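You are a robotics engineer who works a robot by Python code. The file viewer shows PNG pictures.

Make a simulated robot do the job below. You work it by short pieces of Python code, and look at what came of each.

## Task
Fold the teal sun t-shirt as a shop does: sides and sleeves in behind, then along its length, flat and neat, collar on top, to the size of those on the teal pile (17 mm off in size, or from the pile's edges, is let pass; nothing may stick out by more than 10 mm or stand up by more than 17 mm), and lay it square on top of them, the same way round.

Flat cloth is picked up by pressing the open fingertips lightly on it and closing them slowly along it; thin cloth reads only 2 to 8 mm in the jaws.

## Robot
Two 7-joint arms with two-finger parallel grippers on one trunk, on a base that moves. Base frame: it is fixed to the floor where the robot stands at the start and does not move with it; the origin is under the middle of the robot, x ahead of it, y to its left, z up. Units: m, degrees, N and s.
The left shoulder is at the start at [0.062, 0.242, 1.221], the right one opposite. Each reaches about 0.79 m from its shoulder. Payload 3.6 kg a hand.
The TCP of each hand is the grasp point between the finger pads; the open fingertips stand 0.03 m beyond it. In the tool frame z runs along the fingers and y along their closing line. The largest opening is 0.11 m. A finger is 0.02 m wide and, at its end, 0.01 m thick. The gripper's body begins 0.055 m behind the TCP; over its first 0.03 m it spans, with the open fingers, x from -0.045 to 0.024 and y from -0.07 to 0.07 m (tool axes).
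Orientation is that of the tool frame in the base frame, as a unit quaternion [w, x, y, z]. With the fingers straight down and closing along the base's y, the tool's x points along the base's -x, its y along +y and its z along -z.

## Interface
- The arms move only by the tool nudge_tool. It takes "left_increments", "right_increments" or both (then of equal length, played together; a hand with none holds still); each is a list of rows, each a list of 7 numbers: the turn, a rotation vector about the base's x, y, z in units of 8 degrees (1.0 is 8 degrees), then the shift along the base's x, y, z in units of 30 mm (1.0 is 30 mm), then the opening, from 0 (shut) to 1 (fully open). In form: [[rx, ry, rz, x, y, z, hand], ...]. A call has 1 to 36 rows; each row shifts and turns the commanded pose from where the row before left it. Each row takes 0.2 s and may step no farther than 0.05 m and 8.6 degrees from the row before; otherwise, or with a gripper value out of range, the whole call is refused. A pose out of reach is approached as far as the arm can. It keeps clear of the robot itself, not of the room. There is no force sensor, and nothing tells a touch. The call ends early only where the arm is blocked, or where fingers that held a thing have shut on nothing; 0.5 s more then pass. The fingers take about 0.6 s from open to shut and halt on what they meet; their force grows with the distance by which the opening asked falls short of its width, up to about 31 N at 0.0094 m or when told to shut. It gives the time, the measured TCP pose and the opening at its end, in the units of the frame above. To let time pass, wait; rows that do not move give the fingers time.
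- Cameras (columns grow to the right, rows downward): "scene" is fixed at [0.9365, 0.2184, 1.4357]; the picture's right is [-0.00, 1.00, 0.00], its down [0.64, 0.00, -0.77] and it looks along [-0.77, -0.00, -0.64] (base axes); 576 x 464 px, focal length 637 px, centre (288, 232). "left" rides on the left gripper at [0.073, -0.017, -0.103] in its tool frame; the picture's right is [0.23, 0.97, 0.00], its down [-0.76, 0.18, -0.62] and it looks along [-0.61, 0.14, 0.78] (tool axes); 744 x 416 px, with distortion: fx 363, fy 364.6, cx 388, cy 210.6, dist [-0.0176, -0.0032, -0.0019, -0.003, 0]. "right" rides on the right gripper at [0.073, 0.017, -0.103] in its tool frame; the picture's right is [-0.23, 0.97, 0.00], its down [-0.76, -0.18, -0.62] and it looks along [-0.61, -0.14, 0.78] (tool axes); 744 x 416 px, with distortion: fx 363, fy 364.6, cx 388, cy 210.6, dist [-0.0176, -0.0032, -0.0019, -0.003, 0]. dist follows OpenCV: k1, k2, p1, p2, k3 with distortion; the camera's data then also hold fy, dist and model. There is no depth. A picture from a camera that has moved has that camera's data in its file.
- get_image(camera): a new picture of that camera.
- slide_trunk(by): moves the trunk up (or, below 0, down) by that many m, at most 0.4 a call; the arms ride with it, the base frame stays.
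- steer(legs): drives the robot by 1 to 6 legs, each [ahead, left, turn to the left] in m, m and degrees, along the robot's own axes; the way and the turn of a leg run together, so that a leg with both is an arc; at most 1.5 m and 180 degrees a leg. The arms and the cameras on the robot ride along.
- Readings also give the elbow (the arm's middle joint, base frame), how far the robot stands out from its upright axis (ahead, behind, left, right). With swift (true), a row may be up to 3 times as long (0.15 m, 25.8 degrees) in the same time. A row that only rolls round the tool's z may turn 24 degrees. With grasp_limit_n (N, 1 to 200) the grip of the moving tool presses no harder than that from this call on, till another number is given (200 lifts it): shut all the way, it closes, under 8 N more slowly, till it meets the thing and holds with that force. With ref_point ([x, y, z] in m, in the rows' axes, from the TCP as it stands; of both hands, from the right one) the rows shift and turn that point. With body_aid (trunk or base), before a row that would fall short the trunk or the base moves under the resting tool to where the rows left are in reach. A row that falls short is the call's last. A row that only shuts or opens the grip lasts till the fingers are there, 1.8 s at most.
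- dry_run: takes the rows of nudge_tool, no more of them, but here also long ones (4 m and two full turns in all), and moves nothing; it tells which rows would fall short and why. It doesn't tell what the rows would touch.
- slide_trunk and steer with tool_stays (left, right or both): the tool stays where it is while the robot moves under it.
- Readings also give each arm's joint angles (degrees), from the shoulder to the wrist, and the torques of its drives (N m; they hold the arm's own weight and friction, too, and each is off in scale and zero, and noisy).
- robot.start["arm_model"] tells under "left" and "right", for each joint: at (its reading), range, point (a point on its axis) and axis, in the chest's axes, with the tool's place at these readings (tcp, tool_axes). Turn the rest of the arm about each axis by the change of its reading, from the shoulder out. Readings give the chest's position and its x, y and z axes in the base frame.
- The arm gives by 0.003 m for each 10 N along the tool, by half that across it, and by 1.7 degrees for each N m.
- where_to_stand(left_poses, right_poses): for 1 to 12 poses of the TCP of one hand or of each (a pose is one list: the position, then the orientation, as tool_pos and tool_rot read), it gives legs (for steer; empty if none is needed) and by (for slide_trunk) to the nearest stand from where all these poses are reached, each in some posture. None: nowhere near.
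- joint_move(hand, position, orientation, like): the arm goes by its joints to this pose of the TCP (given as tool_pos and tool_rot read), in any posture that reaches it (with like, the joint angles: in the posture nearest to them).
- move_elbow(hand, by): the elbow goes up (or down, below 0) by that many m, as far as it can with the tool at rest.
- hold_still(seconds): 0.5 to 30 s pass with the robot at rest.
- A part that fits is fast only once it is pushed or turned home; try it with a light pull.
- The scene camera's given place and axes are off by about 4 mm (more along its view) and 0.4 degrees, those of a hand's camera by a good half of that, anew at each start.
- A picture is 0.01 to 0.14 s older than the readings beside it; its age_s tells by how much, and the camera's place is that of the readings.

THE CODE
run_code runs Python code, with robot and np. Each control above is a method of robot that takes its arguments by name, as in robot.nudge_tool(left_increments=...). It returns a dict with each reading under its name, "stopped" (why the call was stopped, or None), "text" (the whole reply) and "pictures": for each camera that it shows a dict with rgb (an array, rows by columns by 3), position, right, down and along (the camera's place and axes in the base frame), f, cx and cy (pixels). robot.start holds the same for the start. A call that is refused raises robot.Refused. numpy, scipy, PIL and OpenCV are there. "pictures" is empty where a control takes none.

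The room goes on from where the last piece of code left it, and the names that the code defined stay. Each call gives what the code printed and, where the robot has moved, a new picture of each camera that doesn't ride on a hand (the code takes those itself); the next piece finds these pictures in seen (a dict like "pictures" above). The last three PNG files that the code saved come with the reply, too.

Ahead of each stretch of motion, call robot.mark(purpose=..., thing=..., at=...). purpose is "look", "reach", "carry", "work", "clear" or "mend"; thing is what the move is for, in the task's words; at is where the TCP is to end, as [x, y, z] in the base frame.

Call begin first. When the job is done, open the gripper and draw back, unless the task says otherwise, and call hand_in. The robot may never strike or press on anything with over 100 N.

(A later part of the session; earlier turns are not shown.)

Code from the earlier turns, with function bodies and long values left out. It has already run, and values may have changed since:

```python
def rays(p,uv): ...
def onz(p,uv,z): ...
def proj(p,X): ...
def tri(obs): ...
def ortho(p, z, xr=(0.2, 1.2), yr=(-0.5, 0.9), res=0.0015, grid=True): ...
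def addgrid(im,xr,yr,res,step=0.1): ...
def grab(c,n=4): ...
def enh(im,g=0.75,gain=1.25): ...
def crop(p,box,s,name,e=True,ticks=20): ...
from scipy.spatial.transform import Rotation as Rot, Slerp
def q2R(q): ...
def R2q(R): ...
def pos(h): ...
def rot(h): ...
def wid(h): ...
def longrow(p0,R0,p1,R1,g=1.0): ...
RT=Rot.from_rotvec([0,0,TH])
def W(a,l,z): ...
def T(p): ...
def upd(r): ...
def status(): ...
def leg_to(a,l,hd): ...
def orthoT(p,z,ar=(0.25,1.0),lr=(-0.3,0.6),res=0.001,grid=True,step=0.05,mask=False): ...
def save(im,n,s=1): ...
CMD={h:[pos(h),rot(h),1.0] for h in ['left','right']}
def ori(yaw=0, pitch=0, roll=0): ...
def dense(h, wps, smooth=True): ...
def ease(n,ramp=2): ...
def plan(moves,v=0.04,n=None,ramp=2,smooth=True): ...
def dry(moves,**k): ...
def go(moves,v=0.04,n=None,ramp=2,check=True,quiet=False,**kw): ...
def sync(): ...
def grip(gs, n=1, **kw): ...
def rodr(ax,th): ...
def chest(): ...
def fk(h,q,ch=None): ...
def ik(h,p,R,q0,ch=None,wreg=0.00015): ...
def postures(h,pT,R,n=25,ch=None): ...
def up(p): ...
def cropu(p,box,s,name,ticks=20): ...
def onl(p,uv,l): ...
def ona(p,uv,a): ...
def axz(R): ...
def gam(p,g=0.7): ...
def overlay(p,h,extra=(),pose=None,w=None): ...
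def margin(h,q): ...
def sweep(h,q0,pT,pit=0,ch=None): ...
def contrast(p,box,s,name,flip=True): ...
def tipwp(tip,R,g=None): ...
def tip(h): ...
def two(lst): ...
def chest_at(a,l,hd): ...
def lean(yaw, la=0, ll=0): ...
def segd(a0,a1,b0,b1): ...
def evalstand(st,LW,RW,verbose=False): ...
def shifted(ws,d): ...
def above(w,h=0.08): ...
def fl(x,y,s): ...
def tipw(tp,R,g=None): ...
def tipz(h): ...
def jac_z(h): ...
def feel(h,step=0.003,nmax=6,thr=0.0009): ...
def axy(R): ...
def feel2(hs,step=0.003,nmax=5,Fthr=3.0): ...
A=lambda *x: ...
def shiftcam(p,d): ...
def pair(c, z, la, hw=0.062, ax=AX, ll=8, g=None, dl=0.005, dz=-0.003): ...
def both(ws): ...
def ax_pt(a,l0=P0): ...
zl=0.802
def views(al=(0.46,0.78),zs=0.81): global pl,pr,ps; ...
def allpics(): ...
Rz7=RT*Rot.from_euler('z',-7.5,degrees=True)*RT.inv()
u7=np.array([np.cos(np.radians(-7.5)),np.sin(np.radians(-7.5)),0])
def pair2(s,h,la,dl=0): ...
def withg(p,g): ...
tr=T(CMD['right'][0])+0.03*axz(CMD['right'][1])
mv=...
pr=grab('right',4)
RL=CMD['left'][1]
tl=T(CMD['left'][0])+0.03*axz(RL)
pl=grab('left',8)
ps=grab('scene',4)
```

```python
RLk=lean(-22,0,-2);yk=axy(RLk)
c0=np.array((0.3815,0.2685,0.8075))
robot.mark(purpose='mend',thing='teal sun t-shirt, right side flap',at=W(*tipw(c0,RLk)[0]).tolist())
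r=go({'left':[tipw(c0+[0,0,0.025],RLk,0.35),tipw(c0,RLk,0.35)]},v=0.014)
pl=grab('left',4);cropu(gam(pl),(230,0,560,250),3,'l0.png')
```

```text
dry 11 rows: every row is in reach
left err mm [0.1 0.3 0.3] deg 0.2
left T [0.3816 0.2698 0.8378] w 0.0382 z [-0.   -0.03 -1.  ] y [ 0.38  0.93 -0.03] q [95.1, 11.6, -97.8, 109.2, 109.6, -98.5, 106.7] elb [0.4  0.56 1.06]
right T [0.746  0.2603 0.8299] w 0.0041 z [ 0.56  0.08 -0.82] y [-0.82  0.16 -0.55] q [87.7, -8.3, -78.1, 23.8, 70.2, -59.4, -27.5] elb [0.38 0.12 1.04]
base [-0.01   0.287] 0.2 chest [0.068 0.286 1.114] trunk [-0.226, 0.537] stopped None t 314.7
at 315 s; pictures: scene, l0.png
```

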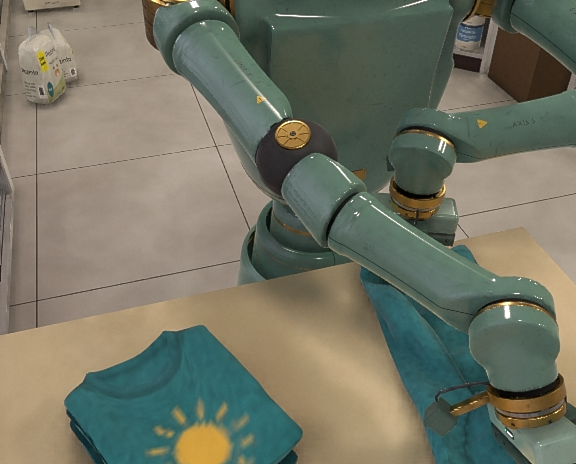

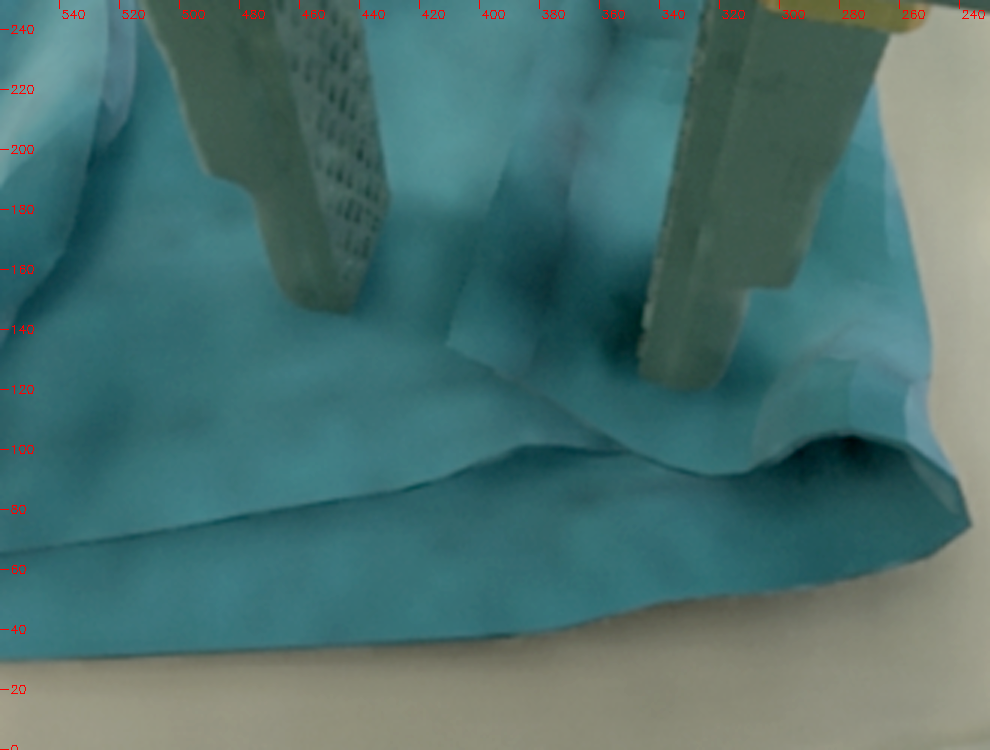

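```python
c1=c0-0.0135*yk*np.sign(yk[1]);c1[2]=0.8058
r=go({'left':[tipw(c0-[0,0,0.0015],RLk,0.35)]},n=1,ramp=0,check=False,quiet=True)
r=go({'left':[tipw(c1,RLk,0.05)]},n=5,ramp=0,check=False,quiet=True)
grip({'left':0})
pl=grab('left',4);cropu(gam(pl),(230,0,560,250),3,'l0.png');status()
```

```text
grip {'left': 0.003} None
left T [0.3761 0.2573 0.8372] w 0.003 z [ 0.   -0.03 -1.  ] y [ 0.38  0.93 -0.03] q [94.2, 9.4, -97.2, 108.1, 109.4, -99.4, 108.2] elb [0.4  0.55 1.06]
right T [0.7461 0.2602 0.8299] w 0.0041 z [ 0.56  0.08 -0.82] y [-0.82  0.16 -0.55] q [87.6, -8.4, -78.1, 23.5, 70.2, -59.2, -27.8] elb [0.38 0.12 1.04]
base [-0.01   0.287] 0.2 chest [0.068 0.286 1.114] trunk [-0.226, 0.537] stopped None t 317.0
at 317 s; pictures: scene, l0.png
```

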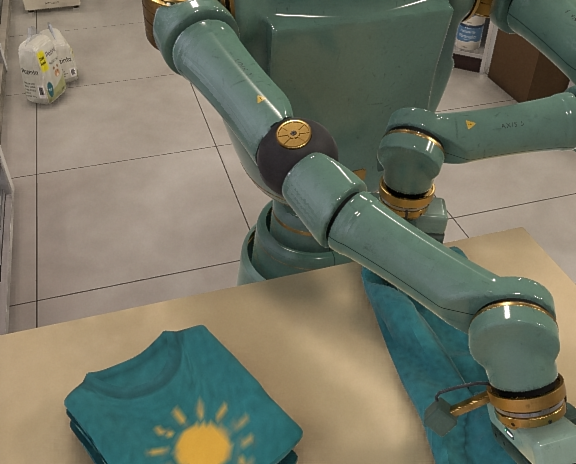

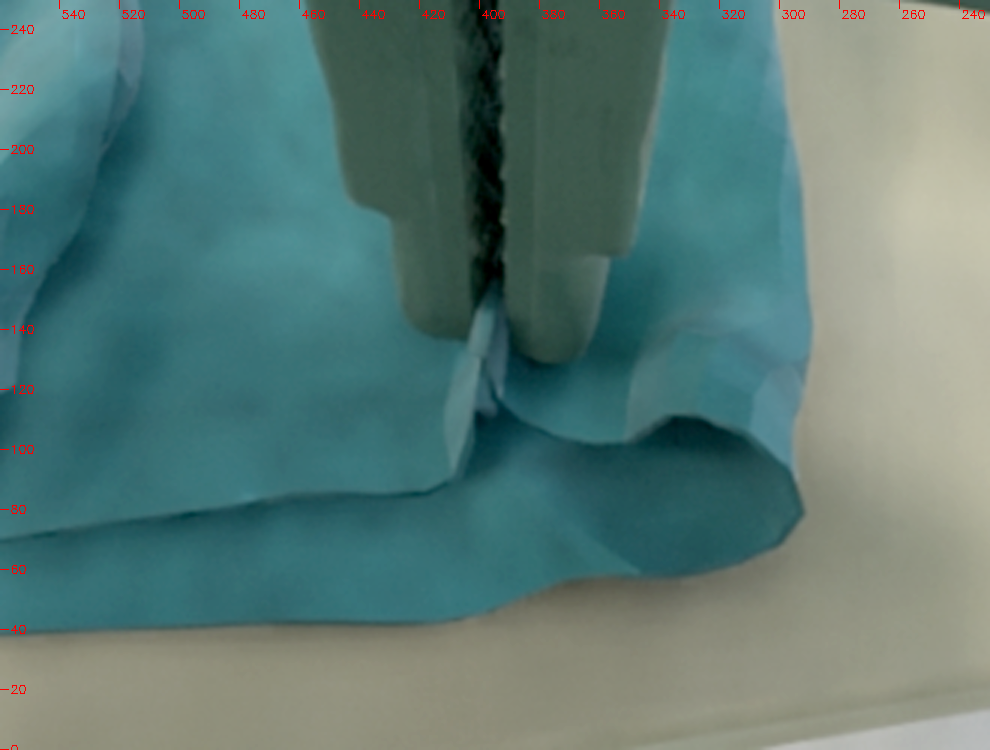

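```python
robot.mark(purpose='mend',thing='teal sun t-shirt, right side flap',at=W(0.352,0.278,0.845).tolist())
r=go({'left':[tipw((0.368,0.261,0.824),lean(-16,0,-8),0),tipw((0.356,0.267,0.826),lean(-10,0,-14),0),tipw((0.352,0.269,0.817),lean(-8,0,-20),0)]},v=0.014)
pl=grab('left',6);ps=grab('scene',4)
save(up(gam(pl)),'l.png',1.5);save(orthoT(pl,0.808,(0.30,0.54),(0.18,0.44),0.00025,step=0.02),'o.png');cropu(gam(ps),(330,180,576,464),3.5,'s.png')
```

```text
dry 12 rows: every row is in reach
left err mm [0.3 0.1 0.5] deg 0.1
left T [0.3523 0.2794 0.8457] w 0.003 z [ 0.   -0.34 -0.94] y [ 0.14  0.93 -0.34] q [86.1, 25.1, -91.3, 124.2, 94.3, -85.2, 116.3] elb [0.37 0.63 1.02]
right T [0.7461 0.2602 0.8299] w 0.0041 z [ 0.56  0.08 -0.82] y [-0.82  0.16 -0.55] q [87.6, -8.4, -78.1, 23.5, 70.3, -59.2, -27.8] elb [0.38 0.12 1.04]
base [-0.01   0.287] 0.2 chest [0.068 0.286 1.114] trunk [-0.226, 0.537] stopped None t 319.8
at 320 s; pictures: scene, l.png, o.png, s.png
```

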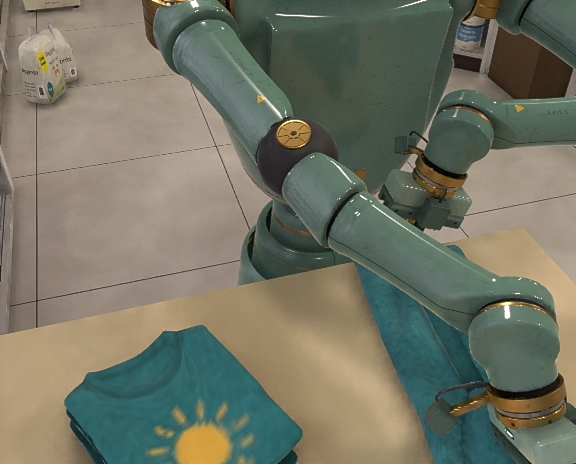

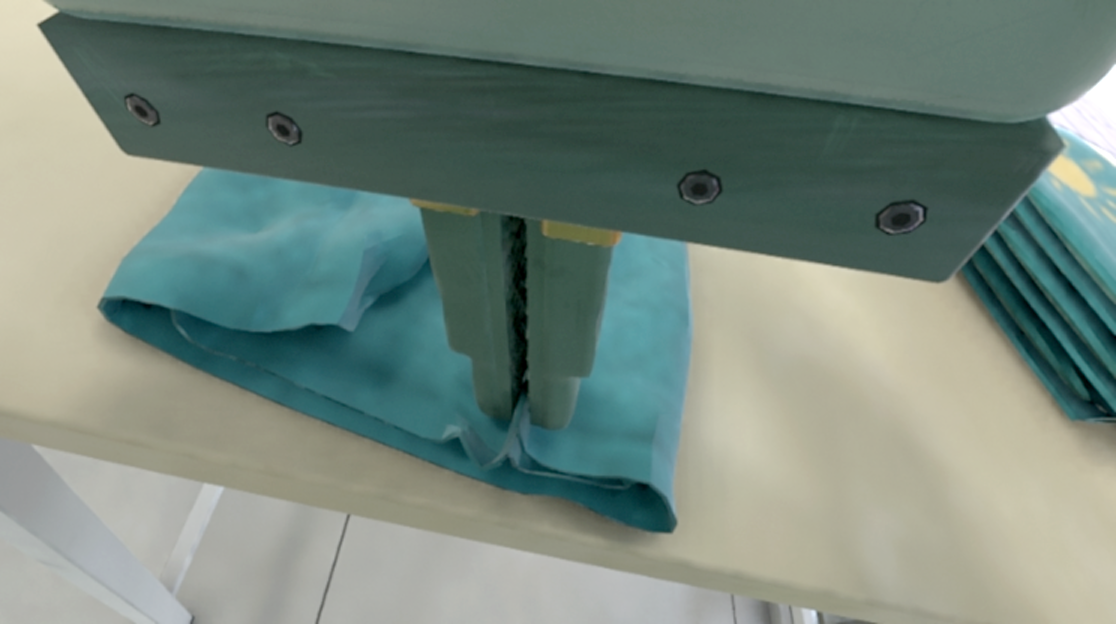

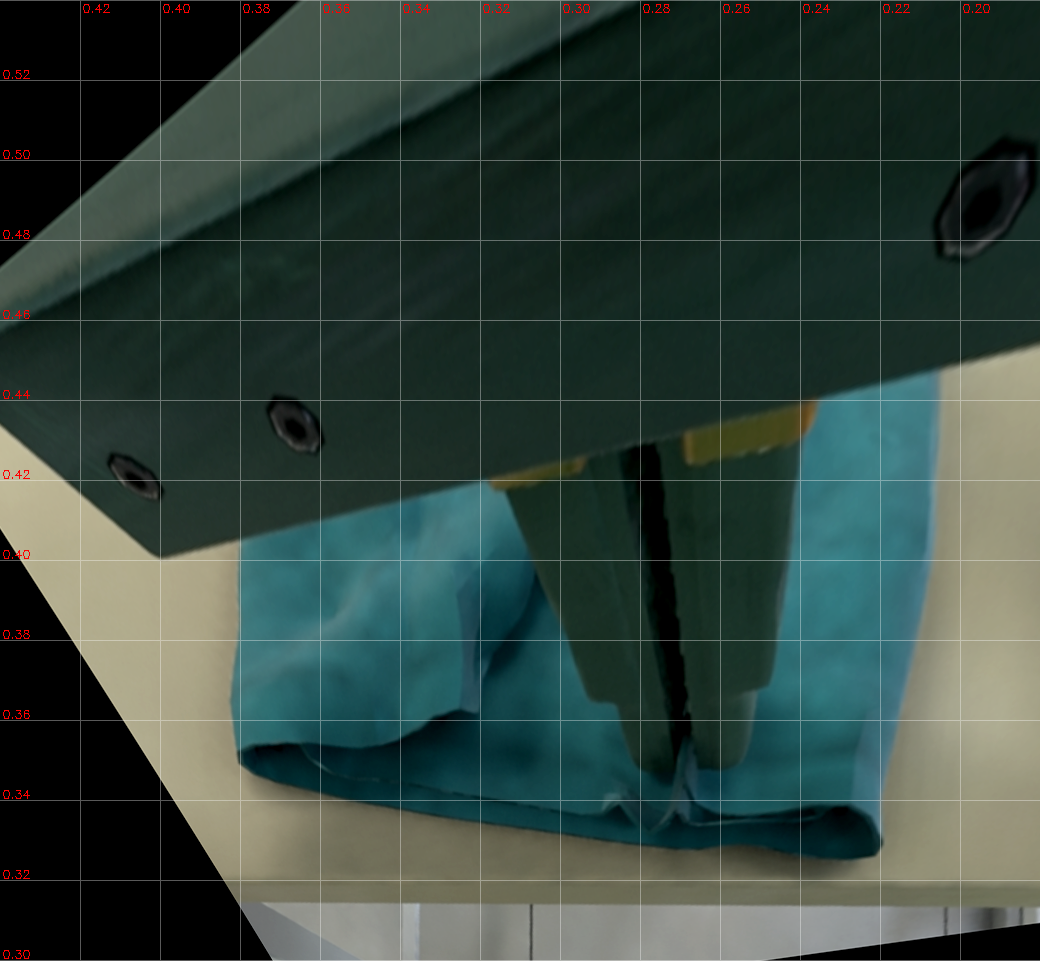

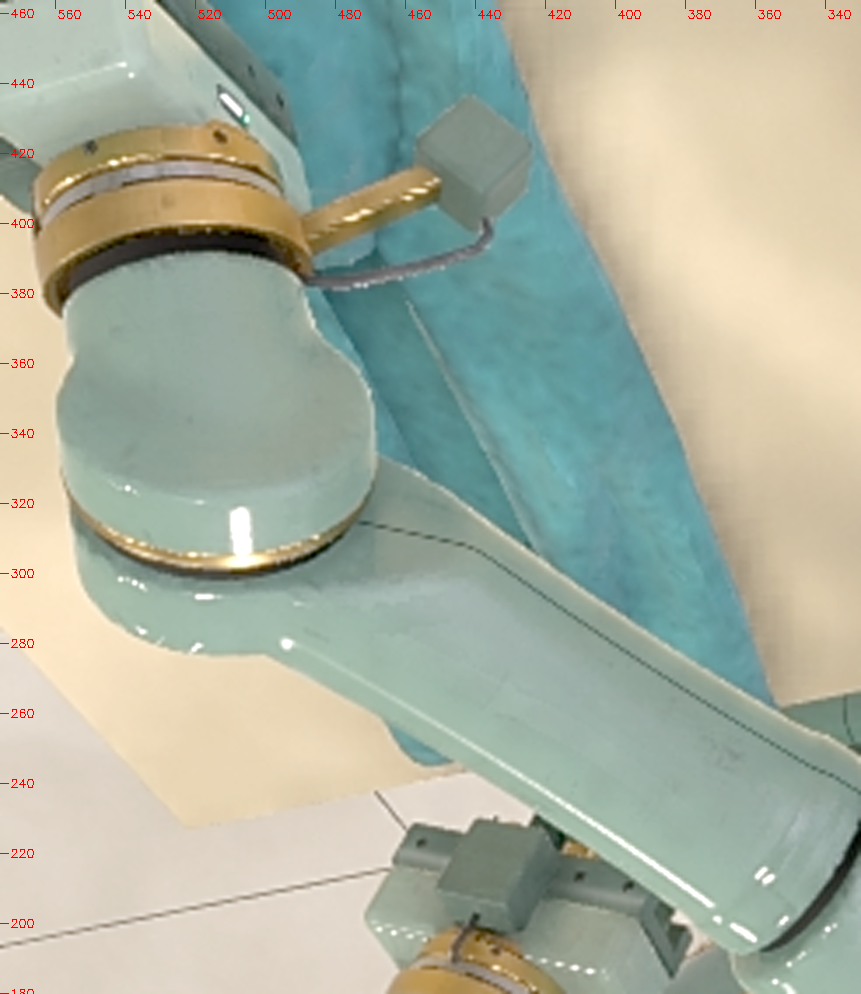

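```python
RL=CMD['left'][1];tl=T(CMD['left'][0])+0.03*axz(RL)
RR_=CMD['right'][1];tr=T(CMD['right'][0])+0.03*axz(RR_)
robot.mark(purpose='clear',thing='teal sun t-shirt',at=W(0.355,0.35,0.89).tolist())
r=go({'left':[tipw(tl+[0,0.004,0.004],RL,0.2)],'right':[tipw(tr-0.008*axz(RR_)+[0,0,0.012],RR_,0.04)]},n=3,ramp=0,check=False,quiet=True)
wH=pair((0.347,0.302),0.862,3,hw=0.062,ax=-7.5,g=0.38,ll=7)
mv={'left':[tipw(tl+[0,0.004,0.004]-0.035*axz(RL),RL,0.25),tipw((0.356,0.335,0.885),lean(-50,1,-12),0.33),wH[0]],
    'right':[tipw((0.72,0.262,0.865),Rz7*lean(90,26,10),0.1),tipw((0.56,0.235,0.895),Rz7*lean(90,12,8),0.25),wH[1]]}
robot.mark(purpose='reach',thing='teal sun t-shirt, hem',at=W(*wH[0][0]).tolist())
r=go(mv,v=0.042)
views((0.28,0.76));save(up(gam(pl)),'l.png',1.3);cropu(gam(ps),(330,180,576,464),3.5,'s.png')
```

```text
dry 16 rows: every row is in reach
left err mm [0.6 0.2 0.5] deg 0.2
right err mm [-0.4 -0.8 -0.2] deg 0.3
left T [0.3546 0.3675 0.8922] w 0.0421 z [ 0.03 -0.13 -0.99] y [ 0.99 -0.13  0.05] q [90.5, 34.4, -83.9, 132.7, 113.7, -108.2, 34.2] elb [0.36 0.68 1.05]
right T [0.3364 0.2413 0.8885] w 0.0409 z [ 0.07  0.12 -0.99] y [-0.99  0.14 -0.05] q [96.1, 25.7, -91.0, 132.7, 109.7, -103.8, 57.5] elb [ 0.38 -0.06  1.08]
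base [-0.01   0.287] 0.2 chest [0.069 0.286 1.113] trunk [-0.226, 0.537] stopped None t 324.6
at 325 s; pictures: scene, o.png, l.png, s.png
```

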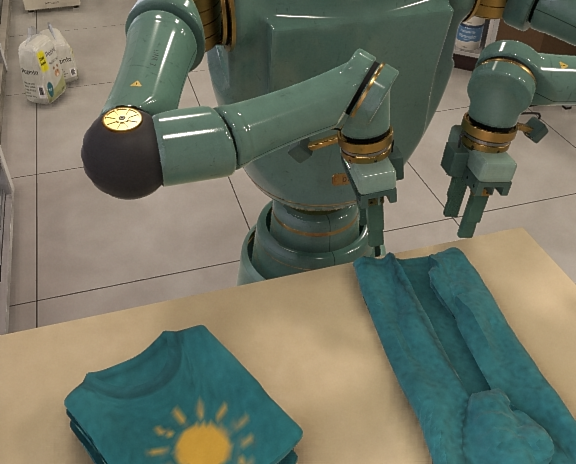

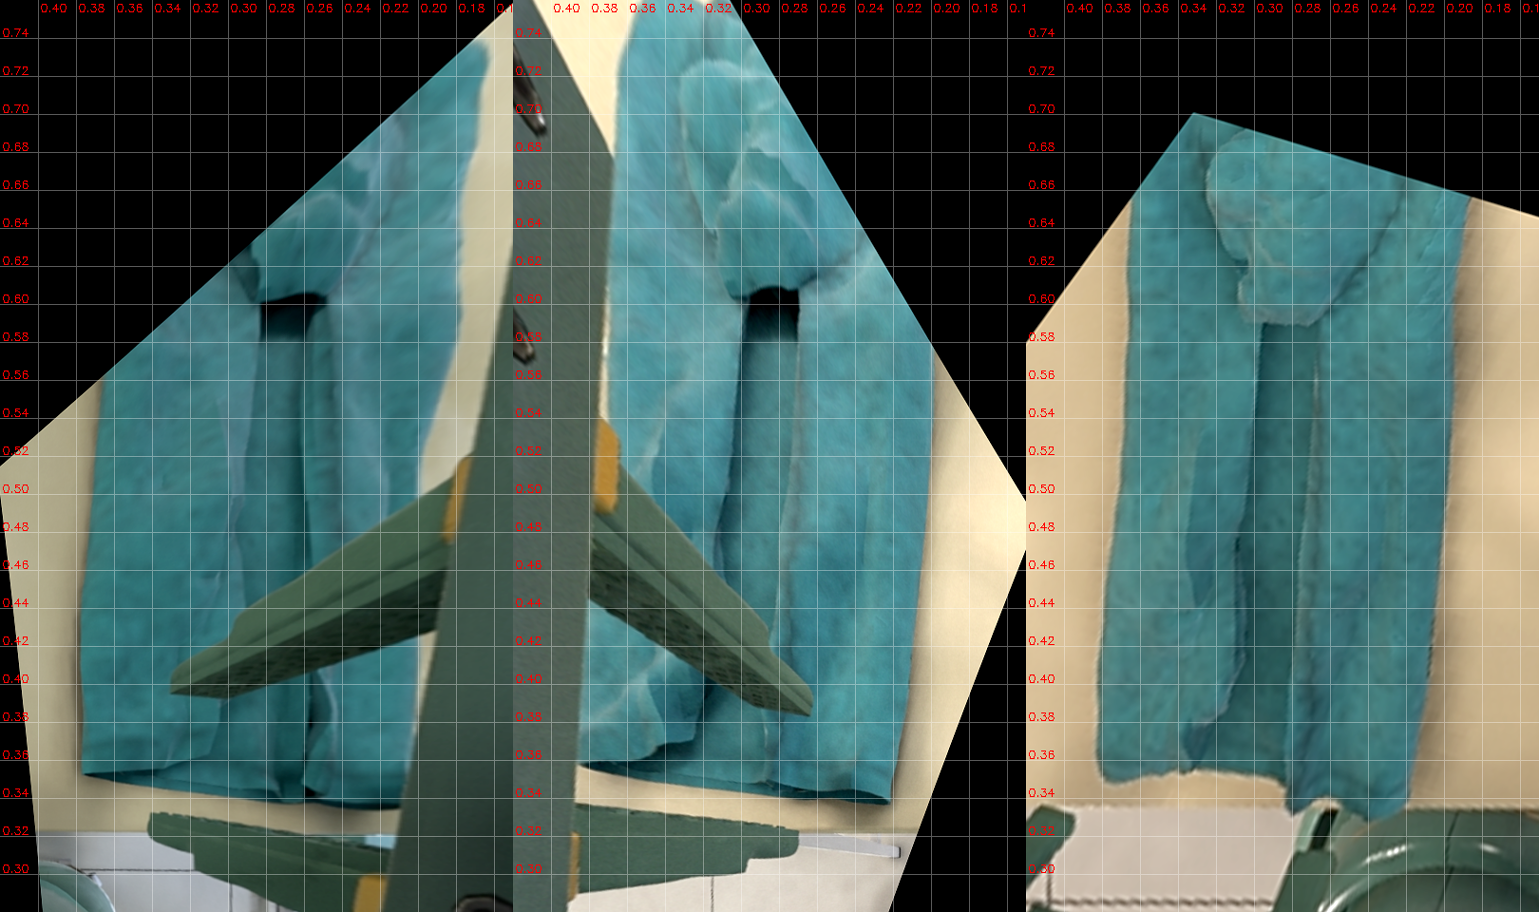

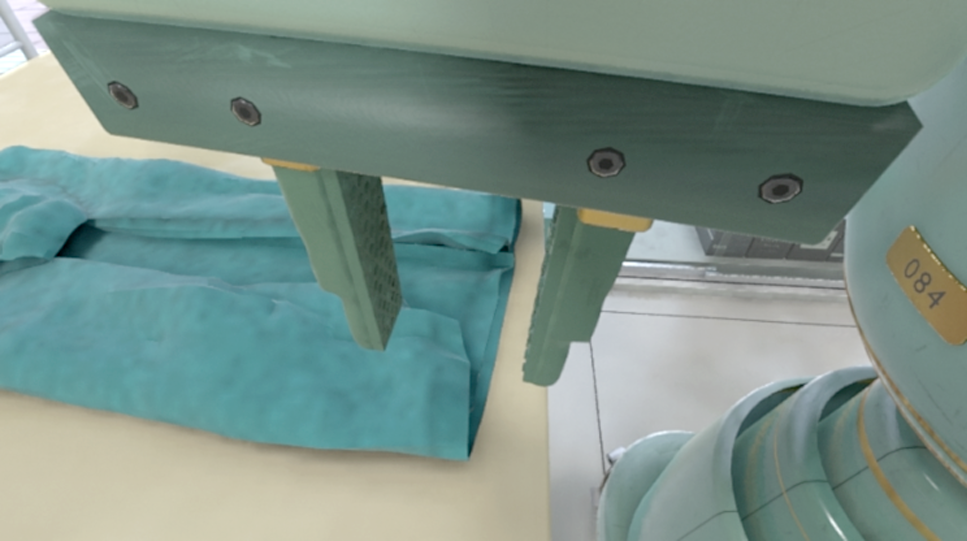

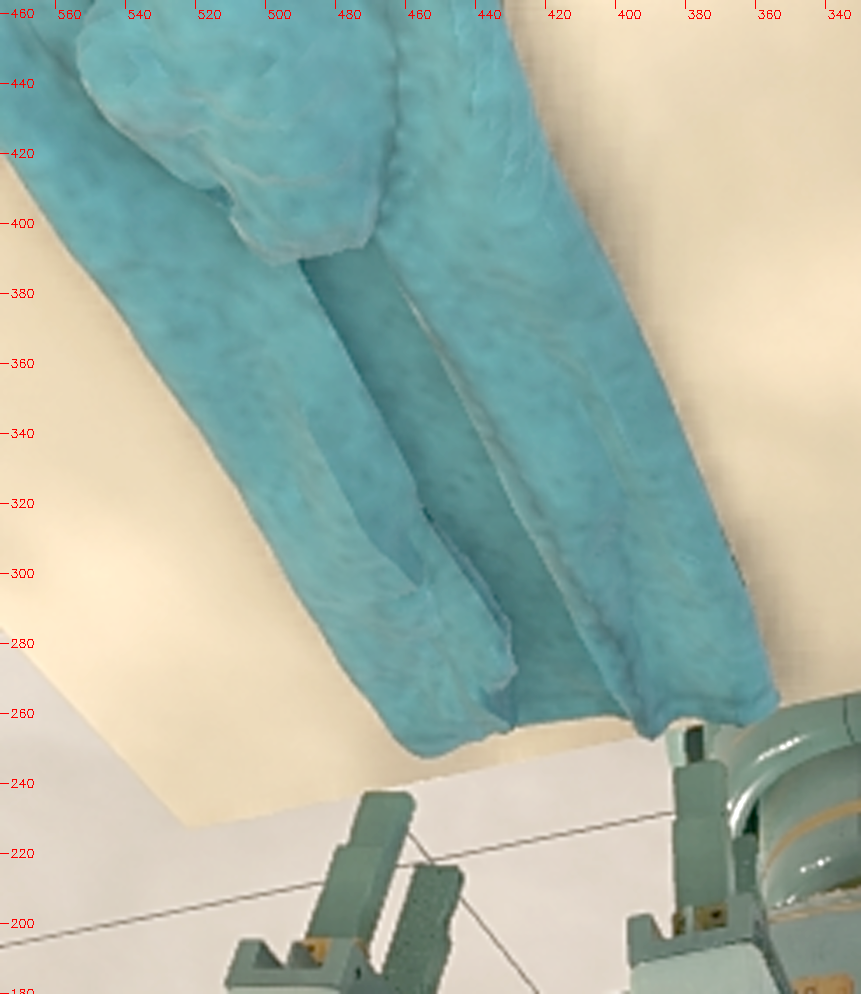

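```python
C1=np.array([0.3515,0.296]);kwp=dict(hw=0.056,ax=-4.6,ll=6)
w1=pair(C1,0.8055,4,g=0.37,**kwp)
robot.mark(purpose='reach',thing='teal sun t-shirt, hem',at=W(*w1[0][0]).tolist())
r=go(both([pair(C1,0.83,4,g=0.37,**kwp),w1]),v=0.014)
feel2(['left','right'],step=0.0015,nmax=2)
pl=grab('left',4);pr=grab('right',4)
cropu(gam(pl),(230,20,560,270),3,'l.png');cropu(pr,(230,20,560,270),3,'r.png');status()
```

```text
dry 7 rows: every row is in reach
left err mm [0.7 0.6 0.2] deg 0.2
right err mm [-0.5  0.3 -0.2] deg 0.2
left T [0.3549 0.3557 0.8355] w 0.0421 z [ 0.06 -0.11 -0.99] y [ 0.99 -0.07  0.07] q [82.4, 31.4, -87.8, 129.7, 101.2, -107.5, 36.9] elb [0.35 0.67 1.01]
right T [0.3442 0.2425 0.8321] w 0.0409 z [ 0.08  0.1  -0.99] y [-0.99  0.08 -0.07] q [88.2, 25.2, -95.1, 128.9, 98.8, -102.9, 51.5] elb [ 0.37 -0.06  1.03]
base [-0.01   0.287] 0.2 chest [0.069 0.286 1.113] trunk [-0.226, 0.537] stopped None t 326.3
left tip z 0.8047 err mm 0.7 0.2 F 2.4
right tip z 0.8012 err mm 0.2 -0.2 F 0.2
left tip z 0.8045 err mm 2.0 0.2 F 3.2
right tip z 0.7998 err mm 0.3 -0.2 F 0.5
left T [0.3547 0.3558 0.8343] w 0.0421 z [ 0.06 -0.11 -0.99] y [ 0.99 -0.07  0.07] q [82.2, 31.5, -87.9, 129.7, 100.9, -107.4, 36.7] elb [0.35 0.67 1.01]
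right T [0.3438 0.2427 0.8296] w 0.0409 z [ 0.08  0.1  -0.99] y [-0.99  0.08 -0.07] q [87.8, 25.2, -95.3, 128.7, 98.2, -102.8, 51.4] elb [ 0.37 -0.06  1.03]
base [-0.01   0.287] 0.2 chest [0.069 0.286 1.113] trunk [-0.226, 0.537] stopped None t 327.4
at 328 s; pictures: scene, l.png, r.png
```

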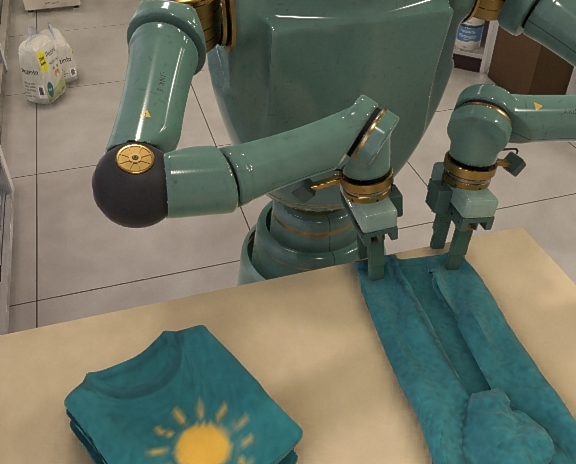

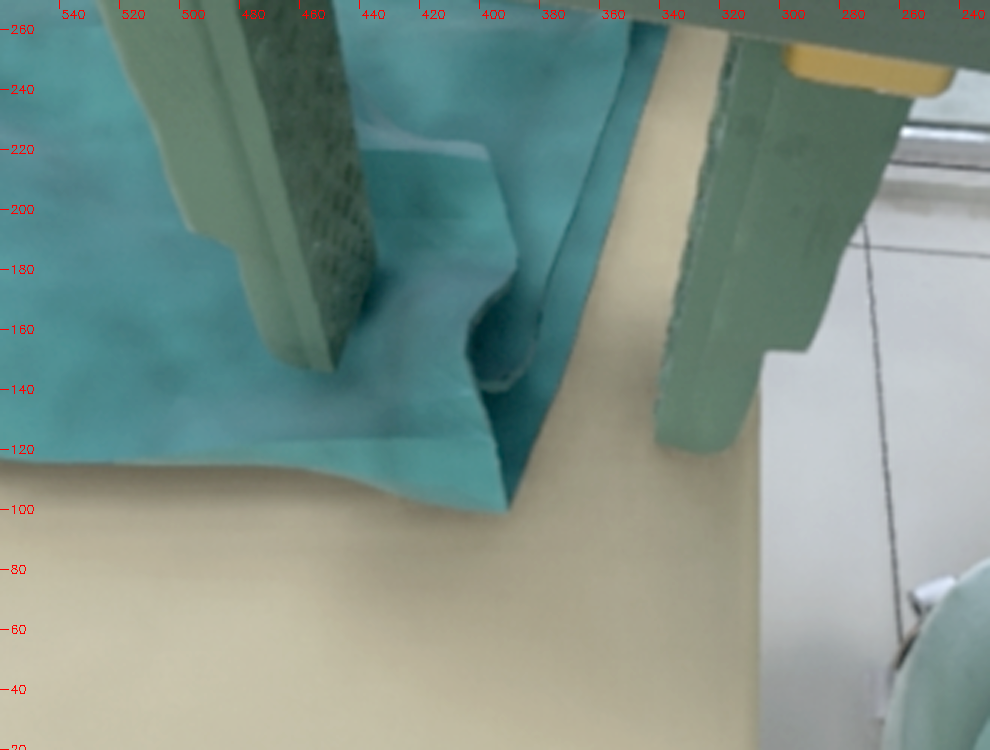

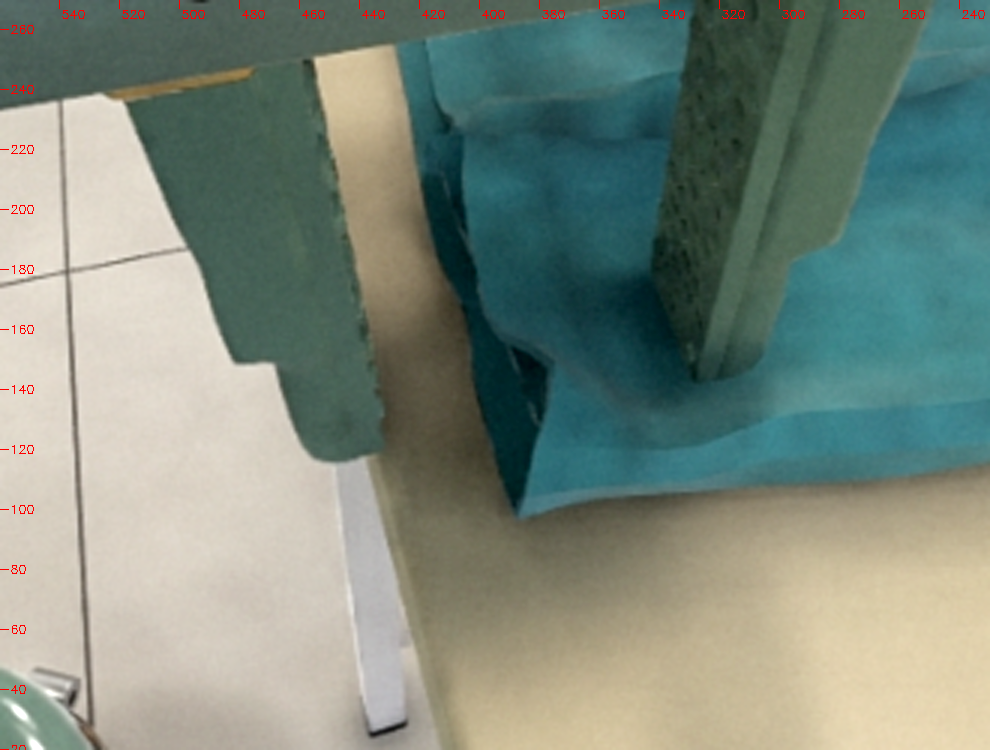

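```python
u46=np.array([np.cos(np.radians(-4.6)),np.sin(np.radians(-4.6))])
w2=pair(C1+0.0170*u46,0.8028,1.5,g=0.05,dz=-0.0027,**kwp)
robot.mark(purpose='reach',thing='teal sun t-shirt, hem',at=W(*w2[0][0]).tolist())
r=go(both([w2]),n=6,ramp=0,check=False,quiet=True)
grip({'left':0,'right':0})
pl=grab('left',4);pr=grab('right',4)
cropu(gam(pl),(230,20,560,270),3,'l.png');cropu(pr,(230,20,560,270),3,'r.png');status()
```

```text
RESYNC left clock: 329.8
left_tool_pos: [0.2514, 0.4478, 0.8363]
left_tool_rot: [0.05, 0.625, 0.779, -0.023]
left_gripper_width: 0.0062
left_joint angles: [82.9, 30.9, -86.5, 124.8, 104.6, -106.6, 31.9]
left_joint torques: [14.22, 0.22, 4.79, 2.15, -0.1, -0.07, -0.14]
left_elbow: [0.1429, 0.7378, 1.0141]
right_tool_pos: [0.2749, 0.3372, 0.8313]
right_tool_rot: [-0.043, 0.779, -0.625, -0.031]
right_gripper_wid
RESYNC right clock: 329.8
left_tool_pos: [0.2514, 0.4478, 0.8363]
left_tool_rot: [0.05, 0.625, 0.779, -0.023]
left_gripper_width: 0.0062
left_joint angles: [82.9, 30.9, -86.5, 124.8, 104.6, -106.6, 31.9]
left_joint torques: [14.22, 0.22, 4.79, 2.15, -0.1, -0.07, -0.14]
left_elbow: [0.1429, 0.7378, 1.0141]
right_tool_pos: [0.2749, 0.3372, 0.8313]
right_tool_rot: [-0.043, 0.779, -0.625, -0.031]
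right_gripper_wid
grip {'left': 0.0062, 'right': 0.0035} None
left T [0.372  0.3541 0.8363] w 0.0062 z [ 0.02 -0.11 -0.99] y [ 1.   -0.08  0.03] q [82.9, 30.9, -86.5, 124.8, 104.6, -106.6, 31.9] elb [0.35 0.66 1.01]
right T [0.3623 0.2415 0.831 ] w 0.0035 z [ 0.04  0.1  -0.99] y [-1.    0.08 -0.03] q [87.8, 26.1, -93.3, 124.2, 101.7, -101.3, 44.9] elb [ 0.37 -0.07  1.03]
base [-0.01   0.287] 0.2 chest [0.069 0.286 1.113] trunk [-0.226, 0.537] stopped None t 335.5
at 336 s; pictures: scene, l.png, r.png
```

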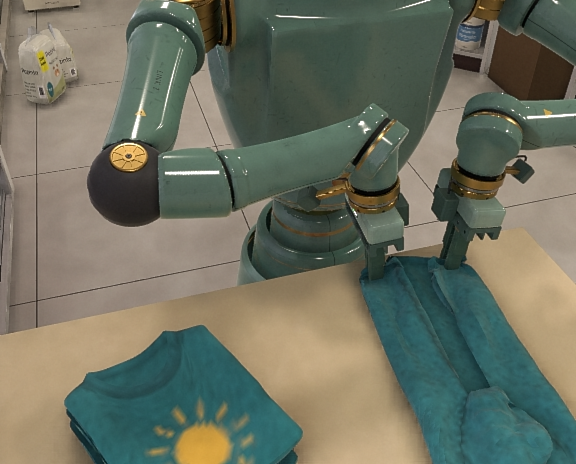

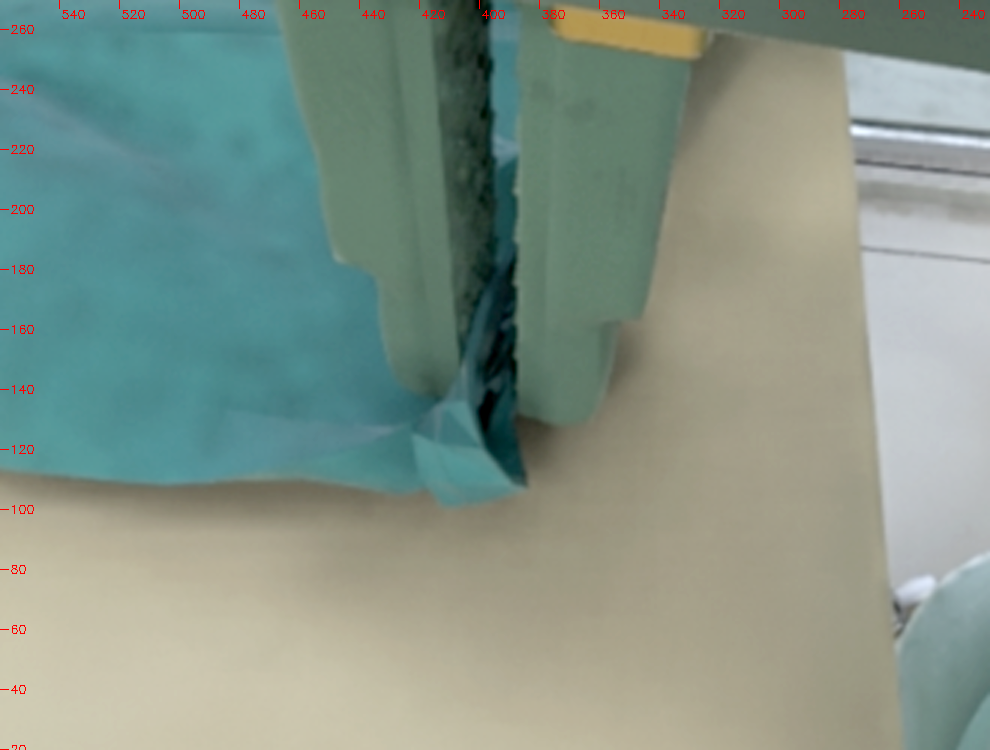

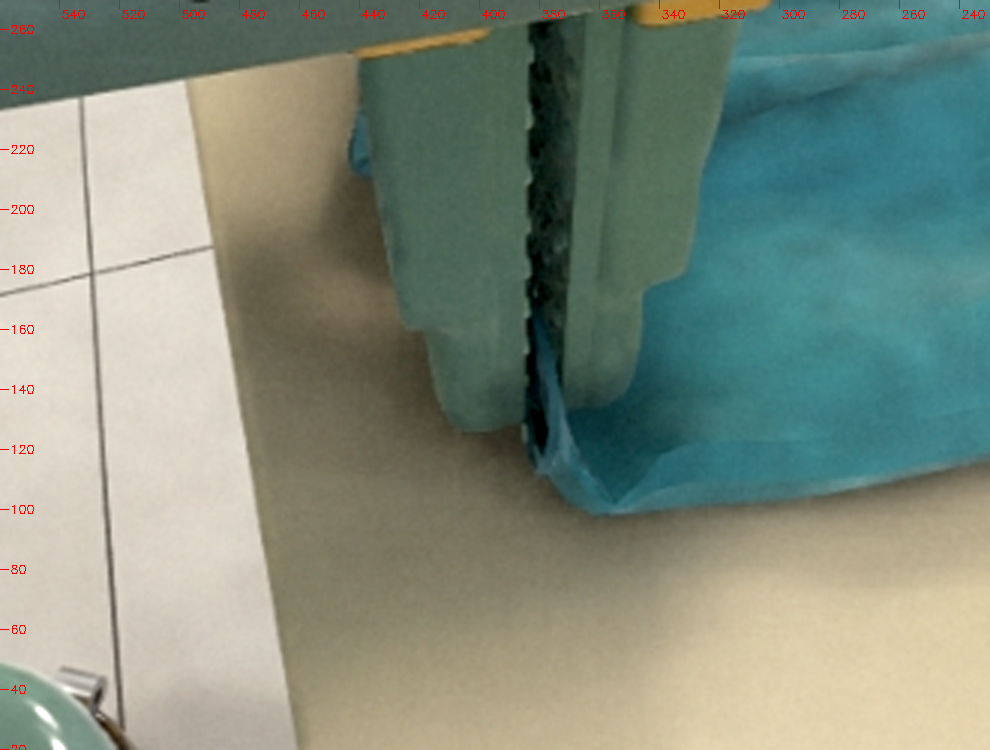

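```python
print(r['stopped'])
tl0=tipz('left');tr0=tipz('right');s0=(tl0[0]+tr0[0])/2;h0=tl0[2]-zl;print(tl0,tr0,s0,h0)
tr0[2]=tl0[2]-0.003
AX=-4.5;u7=np.array([np.cos(np.radians(AX)),np.sin(np.radians(AX)),0]);Rz7=RT*Rot.from_euler('z',AX,degrees=True)*RT.inv()
def pair2(s,h,la,dl=0,ll=6):
    d=u7*(s-s0)/u7[0]+[0,dl,h-h0]
    return tipw(tl0+d,Rz7*lean(-90,la,-ll),0),tipw(tr0+d,Rz7*lean(90,la,ll),0)
ws=[pair2(0.366,0.03,2),pair2(0.355,0.10,3),pair2(0.347,0.16,3),pair2(0.345,0.195,3)]
robot.mark(purpose='work',thing='teal sun t-shirt, lengthwise fold',at=W(*ws[-1][0][0]).tolist())
r=go(both(ws),v=0.018)
views((0.40,0.76));save(up(pr),'r.png',1.3);crop(gam(ps),(340,120,576,464),3.0,'s.png')
```

```text
stopped in row 6 (right hand): the held thing left the tool; the commanded pose is now the measured one
[0.37249925 0.35083081 0.80648165] [0.36342784 0.24451843 0.80116855] 0.36796354355947675 0.004481650083208777
dry 13 rows: every row is in reach
left err mm [ 0.1 -0.1 -1.2] deg 0.4
right err mm [ 1.3 -0.1 -1.4] deg 0.2
left T [0.3483 0.3558 1.0256] w 0.0039 z [ 0.04 -0.1  -0.99] y [ 1.   -0.08  0.05] q [114.2, 30.2, -78.5, 128.7, 141.7, -111.8, 42.0] elb [0.36 0.66 1.17]
right T [0.3399 0.2432 1.0224] w 0.0032 z [ 0.06  0.1  -0.99] y [-0.99  0.09 -0.05] q [118.1, 25.0, -82.5, 127.9, 138.3, -106.1, 52.7] elb [ 0.37 -0.06  1.19]
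base [-0.01   0.287] 0.2 chest [0.069 0.286 1.113] trunk [-0.226, 0.537] stopped None t 338.6
at 339 s; pictures: scene, o.png, r.png, s.png
```

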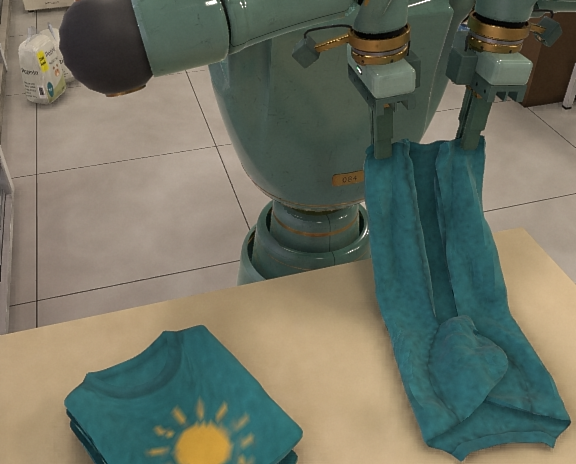

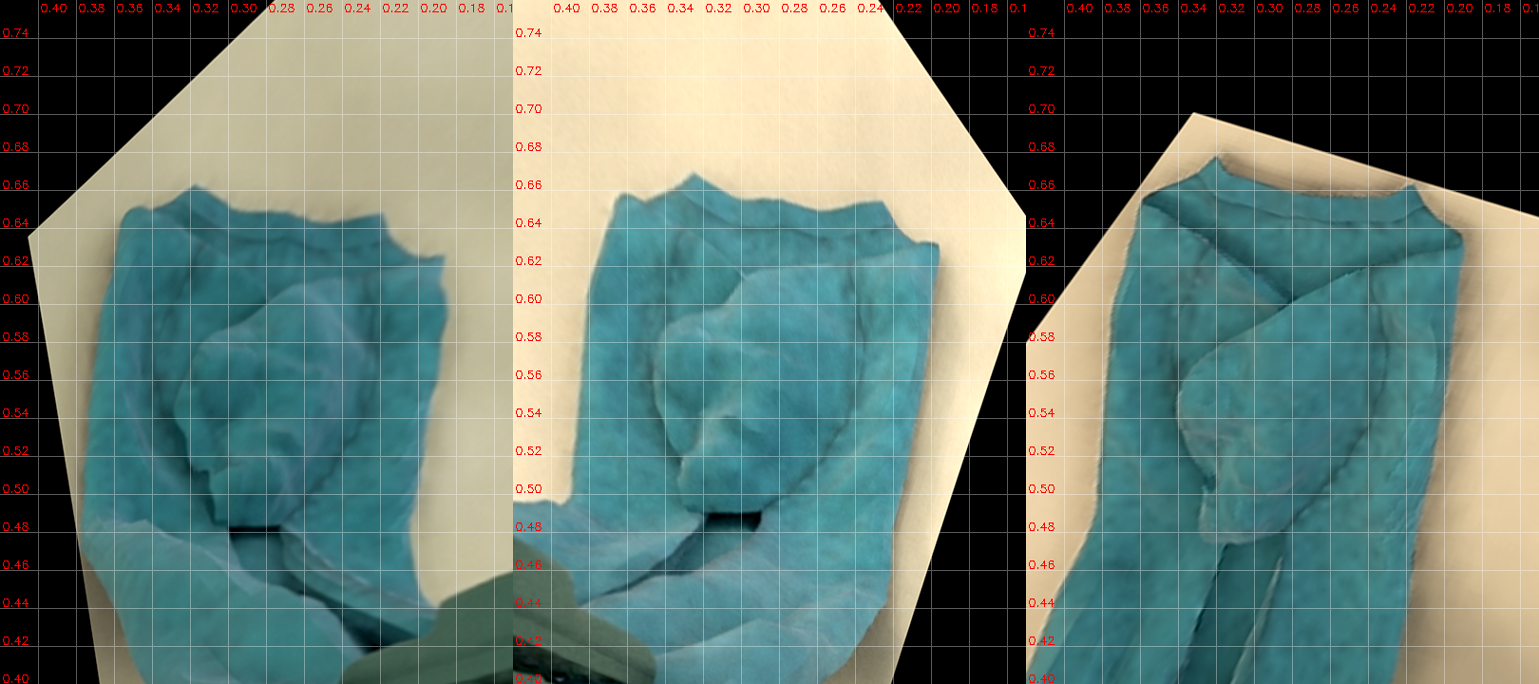

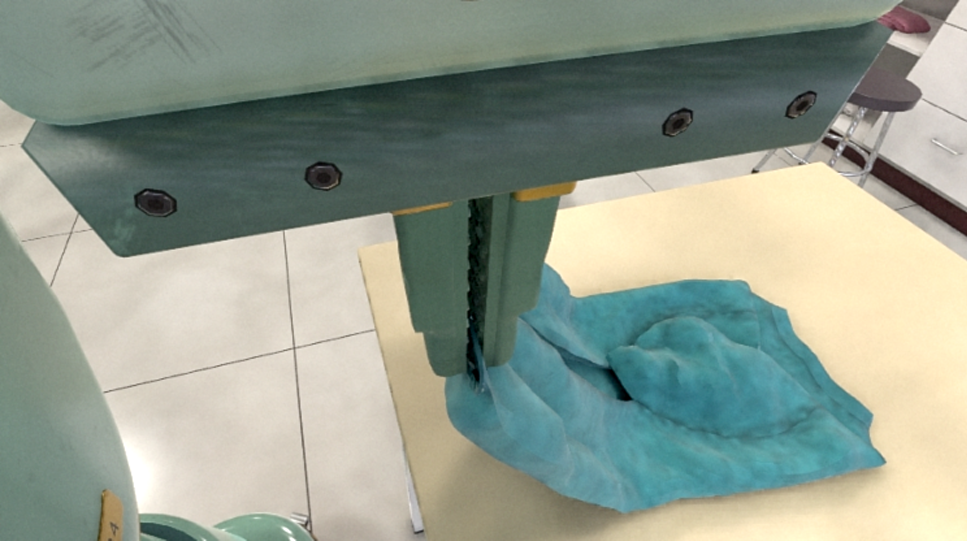

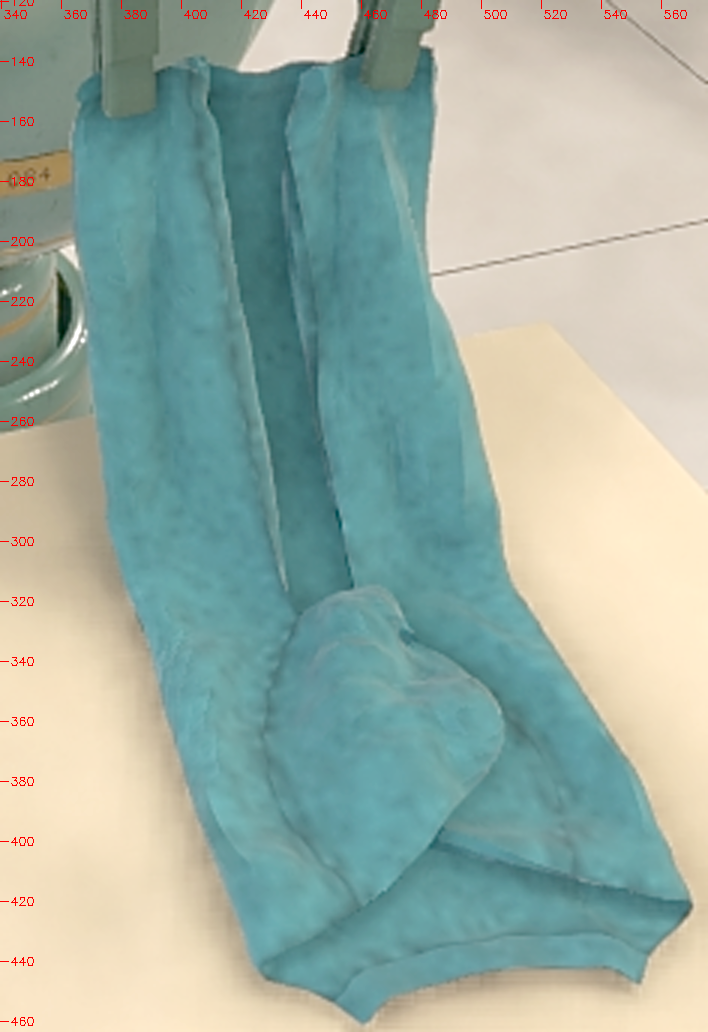

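```python
hwp=np.linalg.norm((tl0-tr0+[0,0.005,0])[:2])/2;print(hwp)
AX=-7.7;u=np.array([np.cos(np.radians(AX)),np.sin(np.radians(AX))]);P1=np.array([0.50,0.293])
kw2=dict(hw=hwp,ll=6,g=0)
ws=[pair(ax_pt(0.41,P1)-[0,0.004],zl+0.196,3,ax=-6.2,**kw2),pair(ax_pt(0.471,P1),zl+0.195,0,ax=-7.5,**kw2),pair(ax_pt(0.509,P1),zl+0.177,-3,ax=-7.7,**kw2),pair(ax_pt(0.539,P1),zl+0.145,-5,ax=-7.7,**kw2)]
robot.mark(purpose='work',thing='teal sun t-shirt, lengthwise fold',at=W(*ws[-1][0][0]).tolist())
r=go(both(ws),v=0.018)
views((0.38,0.70));save(up(pr),'r.png',1.3);crop(gam(ps),(360,200,576,464),3.8,'s.png')
print(T(pl['position']),T(pr['position']))
```

```text
0.055840705903418913
dry 15 rows: every row is in reach
left err mm [ 0.2 -0.1 -0.8] deg 0.3
right err mm [ 0.3  0.4 -0.9] deg 0.3
left T [0.5496 0.3457 0.9759] w 0.0039 z [-0.1  -0.09 -0.99] y [ 0.99 -0.13 -0.08] q [101.9, 16.3, -77.8, 75.4, 137.0, -124.1, 5.7] elb [0.4  0.59 1.11]
right T [0.534  0.2343 0.9728] w 0.0032 z [-0.07  0.12 -0.99] y [-0.99  0.13  0.08] q [104.2, 19.0, -82.2, 82.2, 135.0, -115.4, 20.3] elb [ 0.39 -0.03  1.12]
base [-0.01   0.287] 0.2 chest [0.069 0.286 1.113] trunk [-0.226, 0.537] stopped None t 342.5
[0.55197873 0.42843585 1.0719    ] [0.51397388 0.15355935 1.0675    ]
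at 343 s; pictures: scene, o.png, r.png, s.png
```

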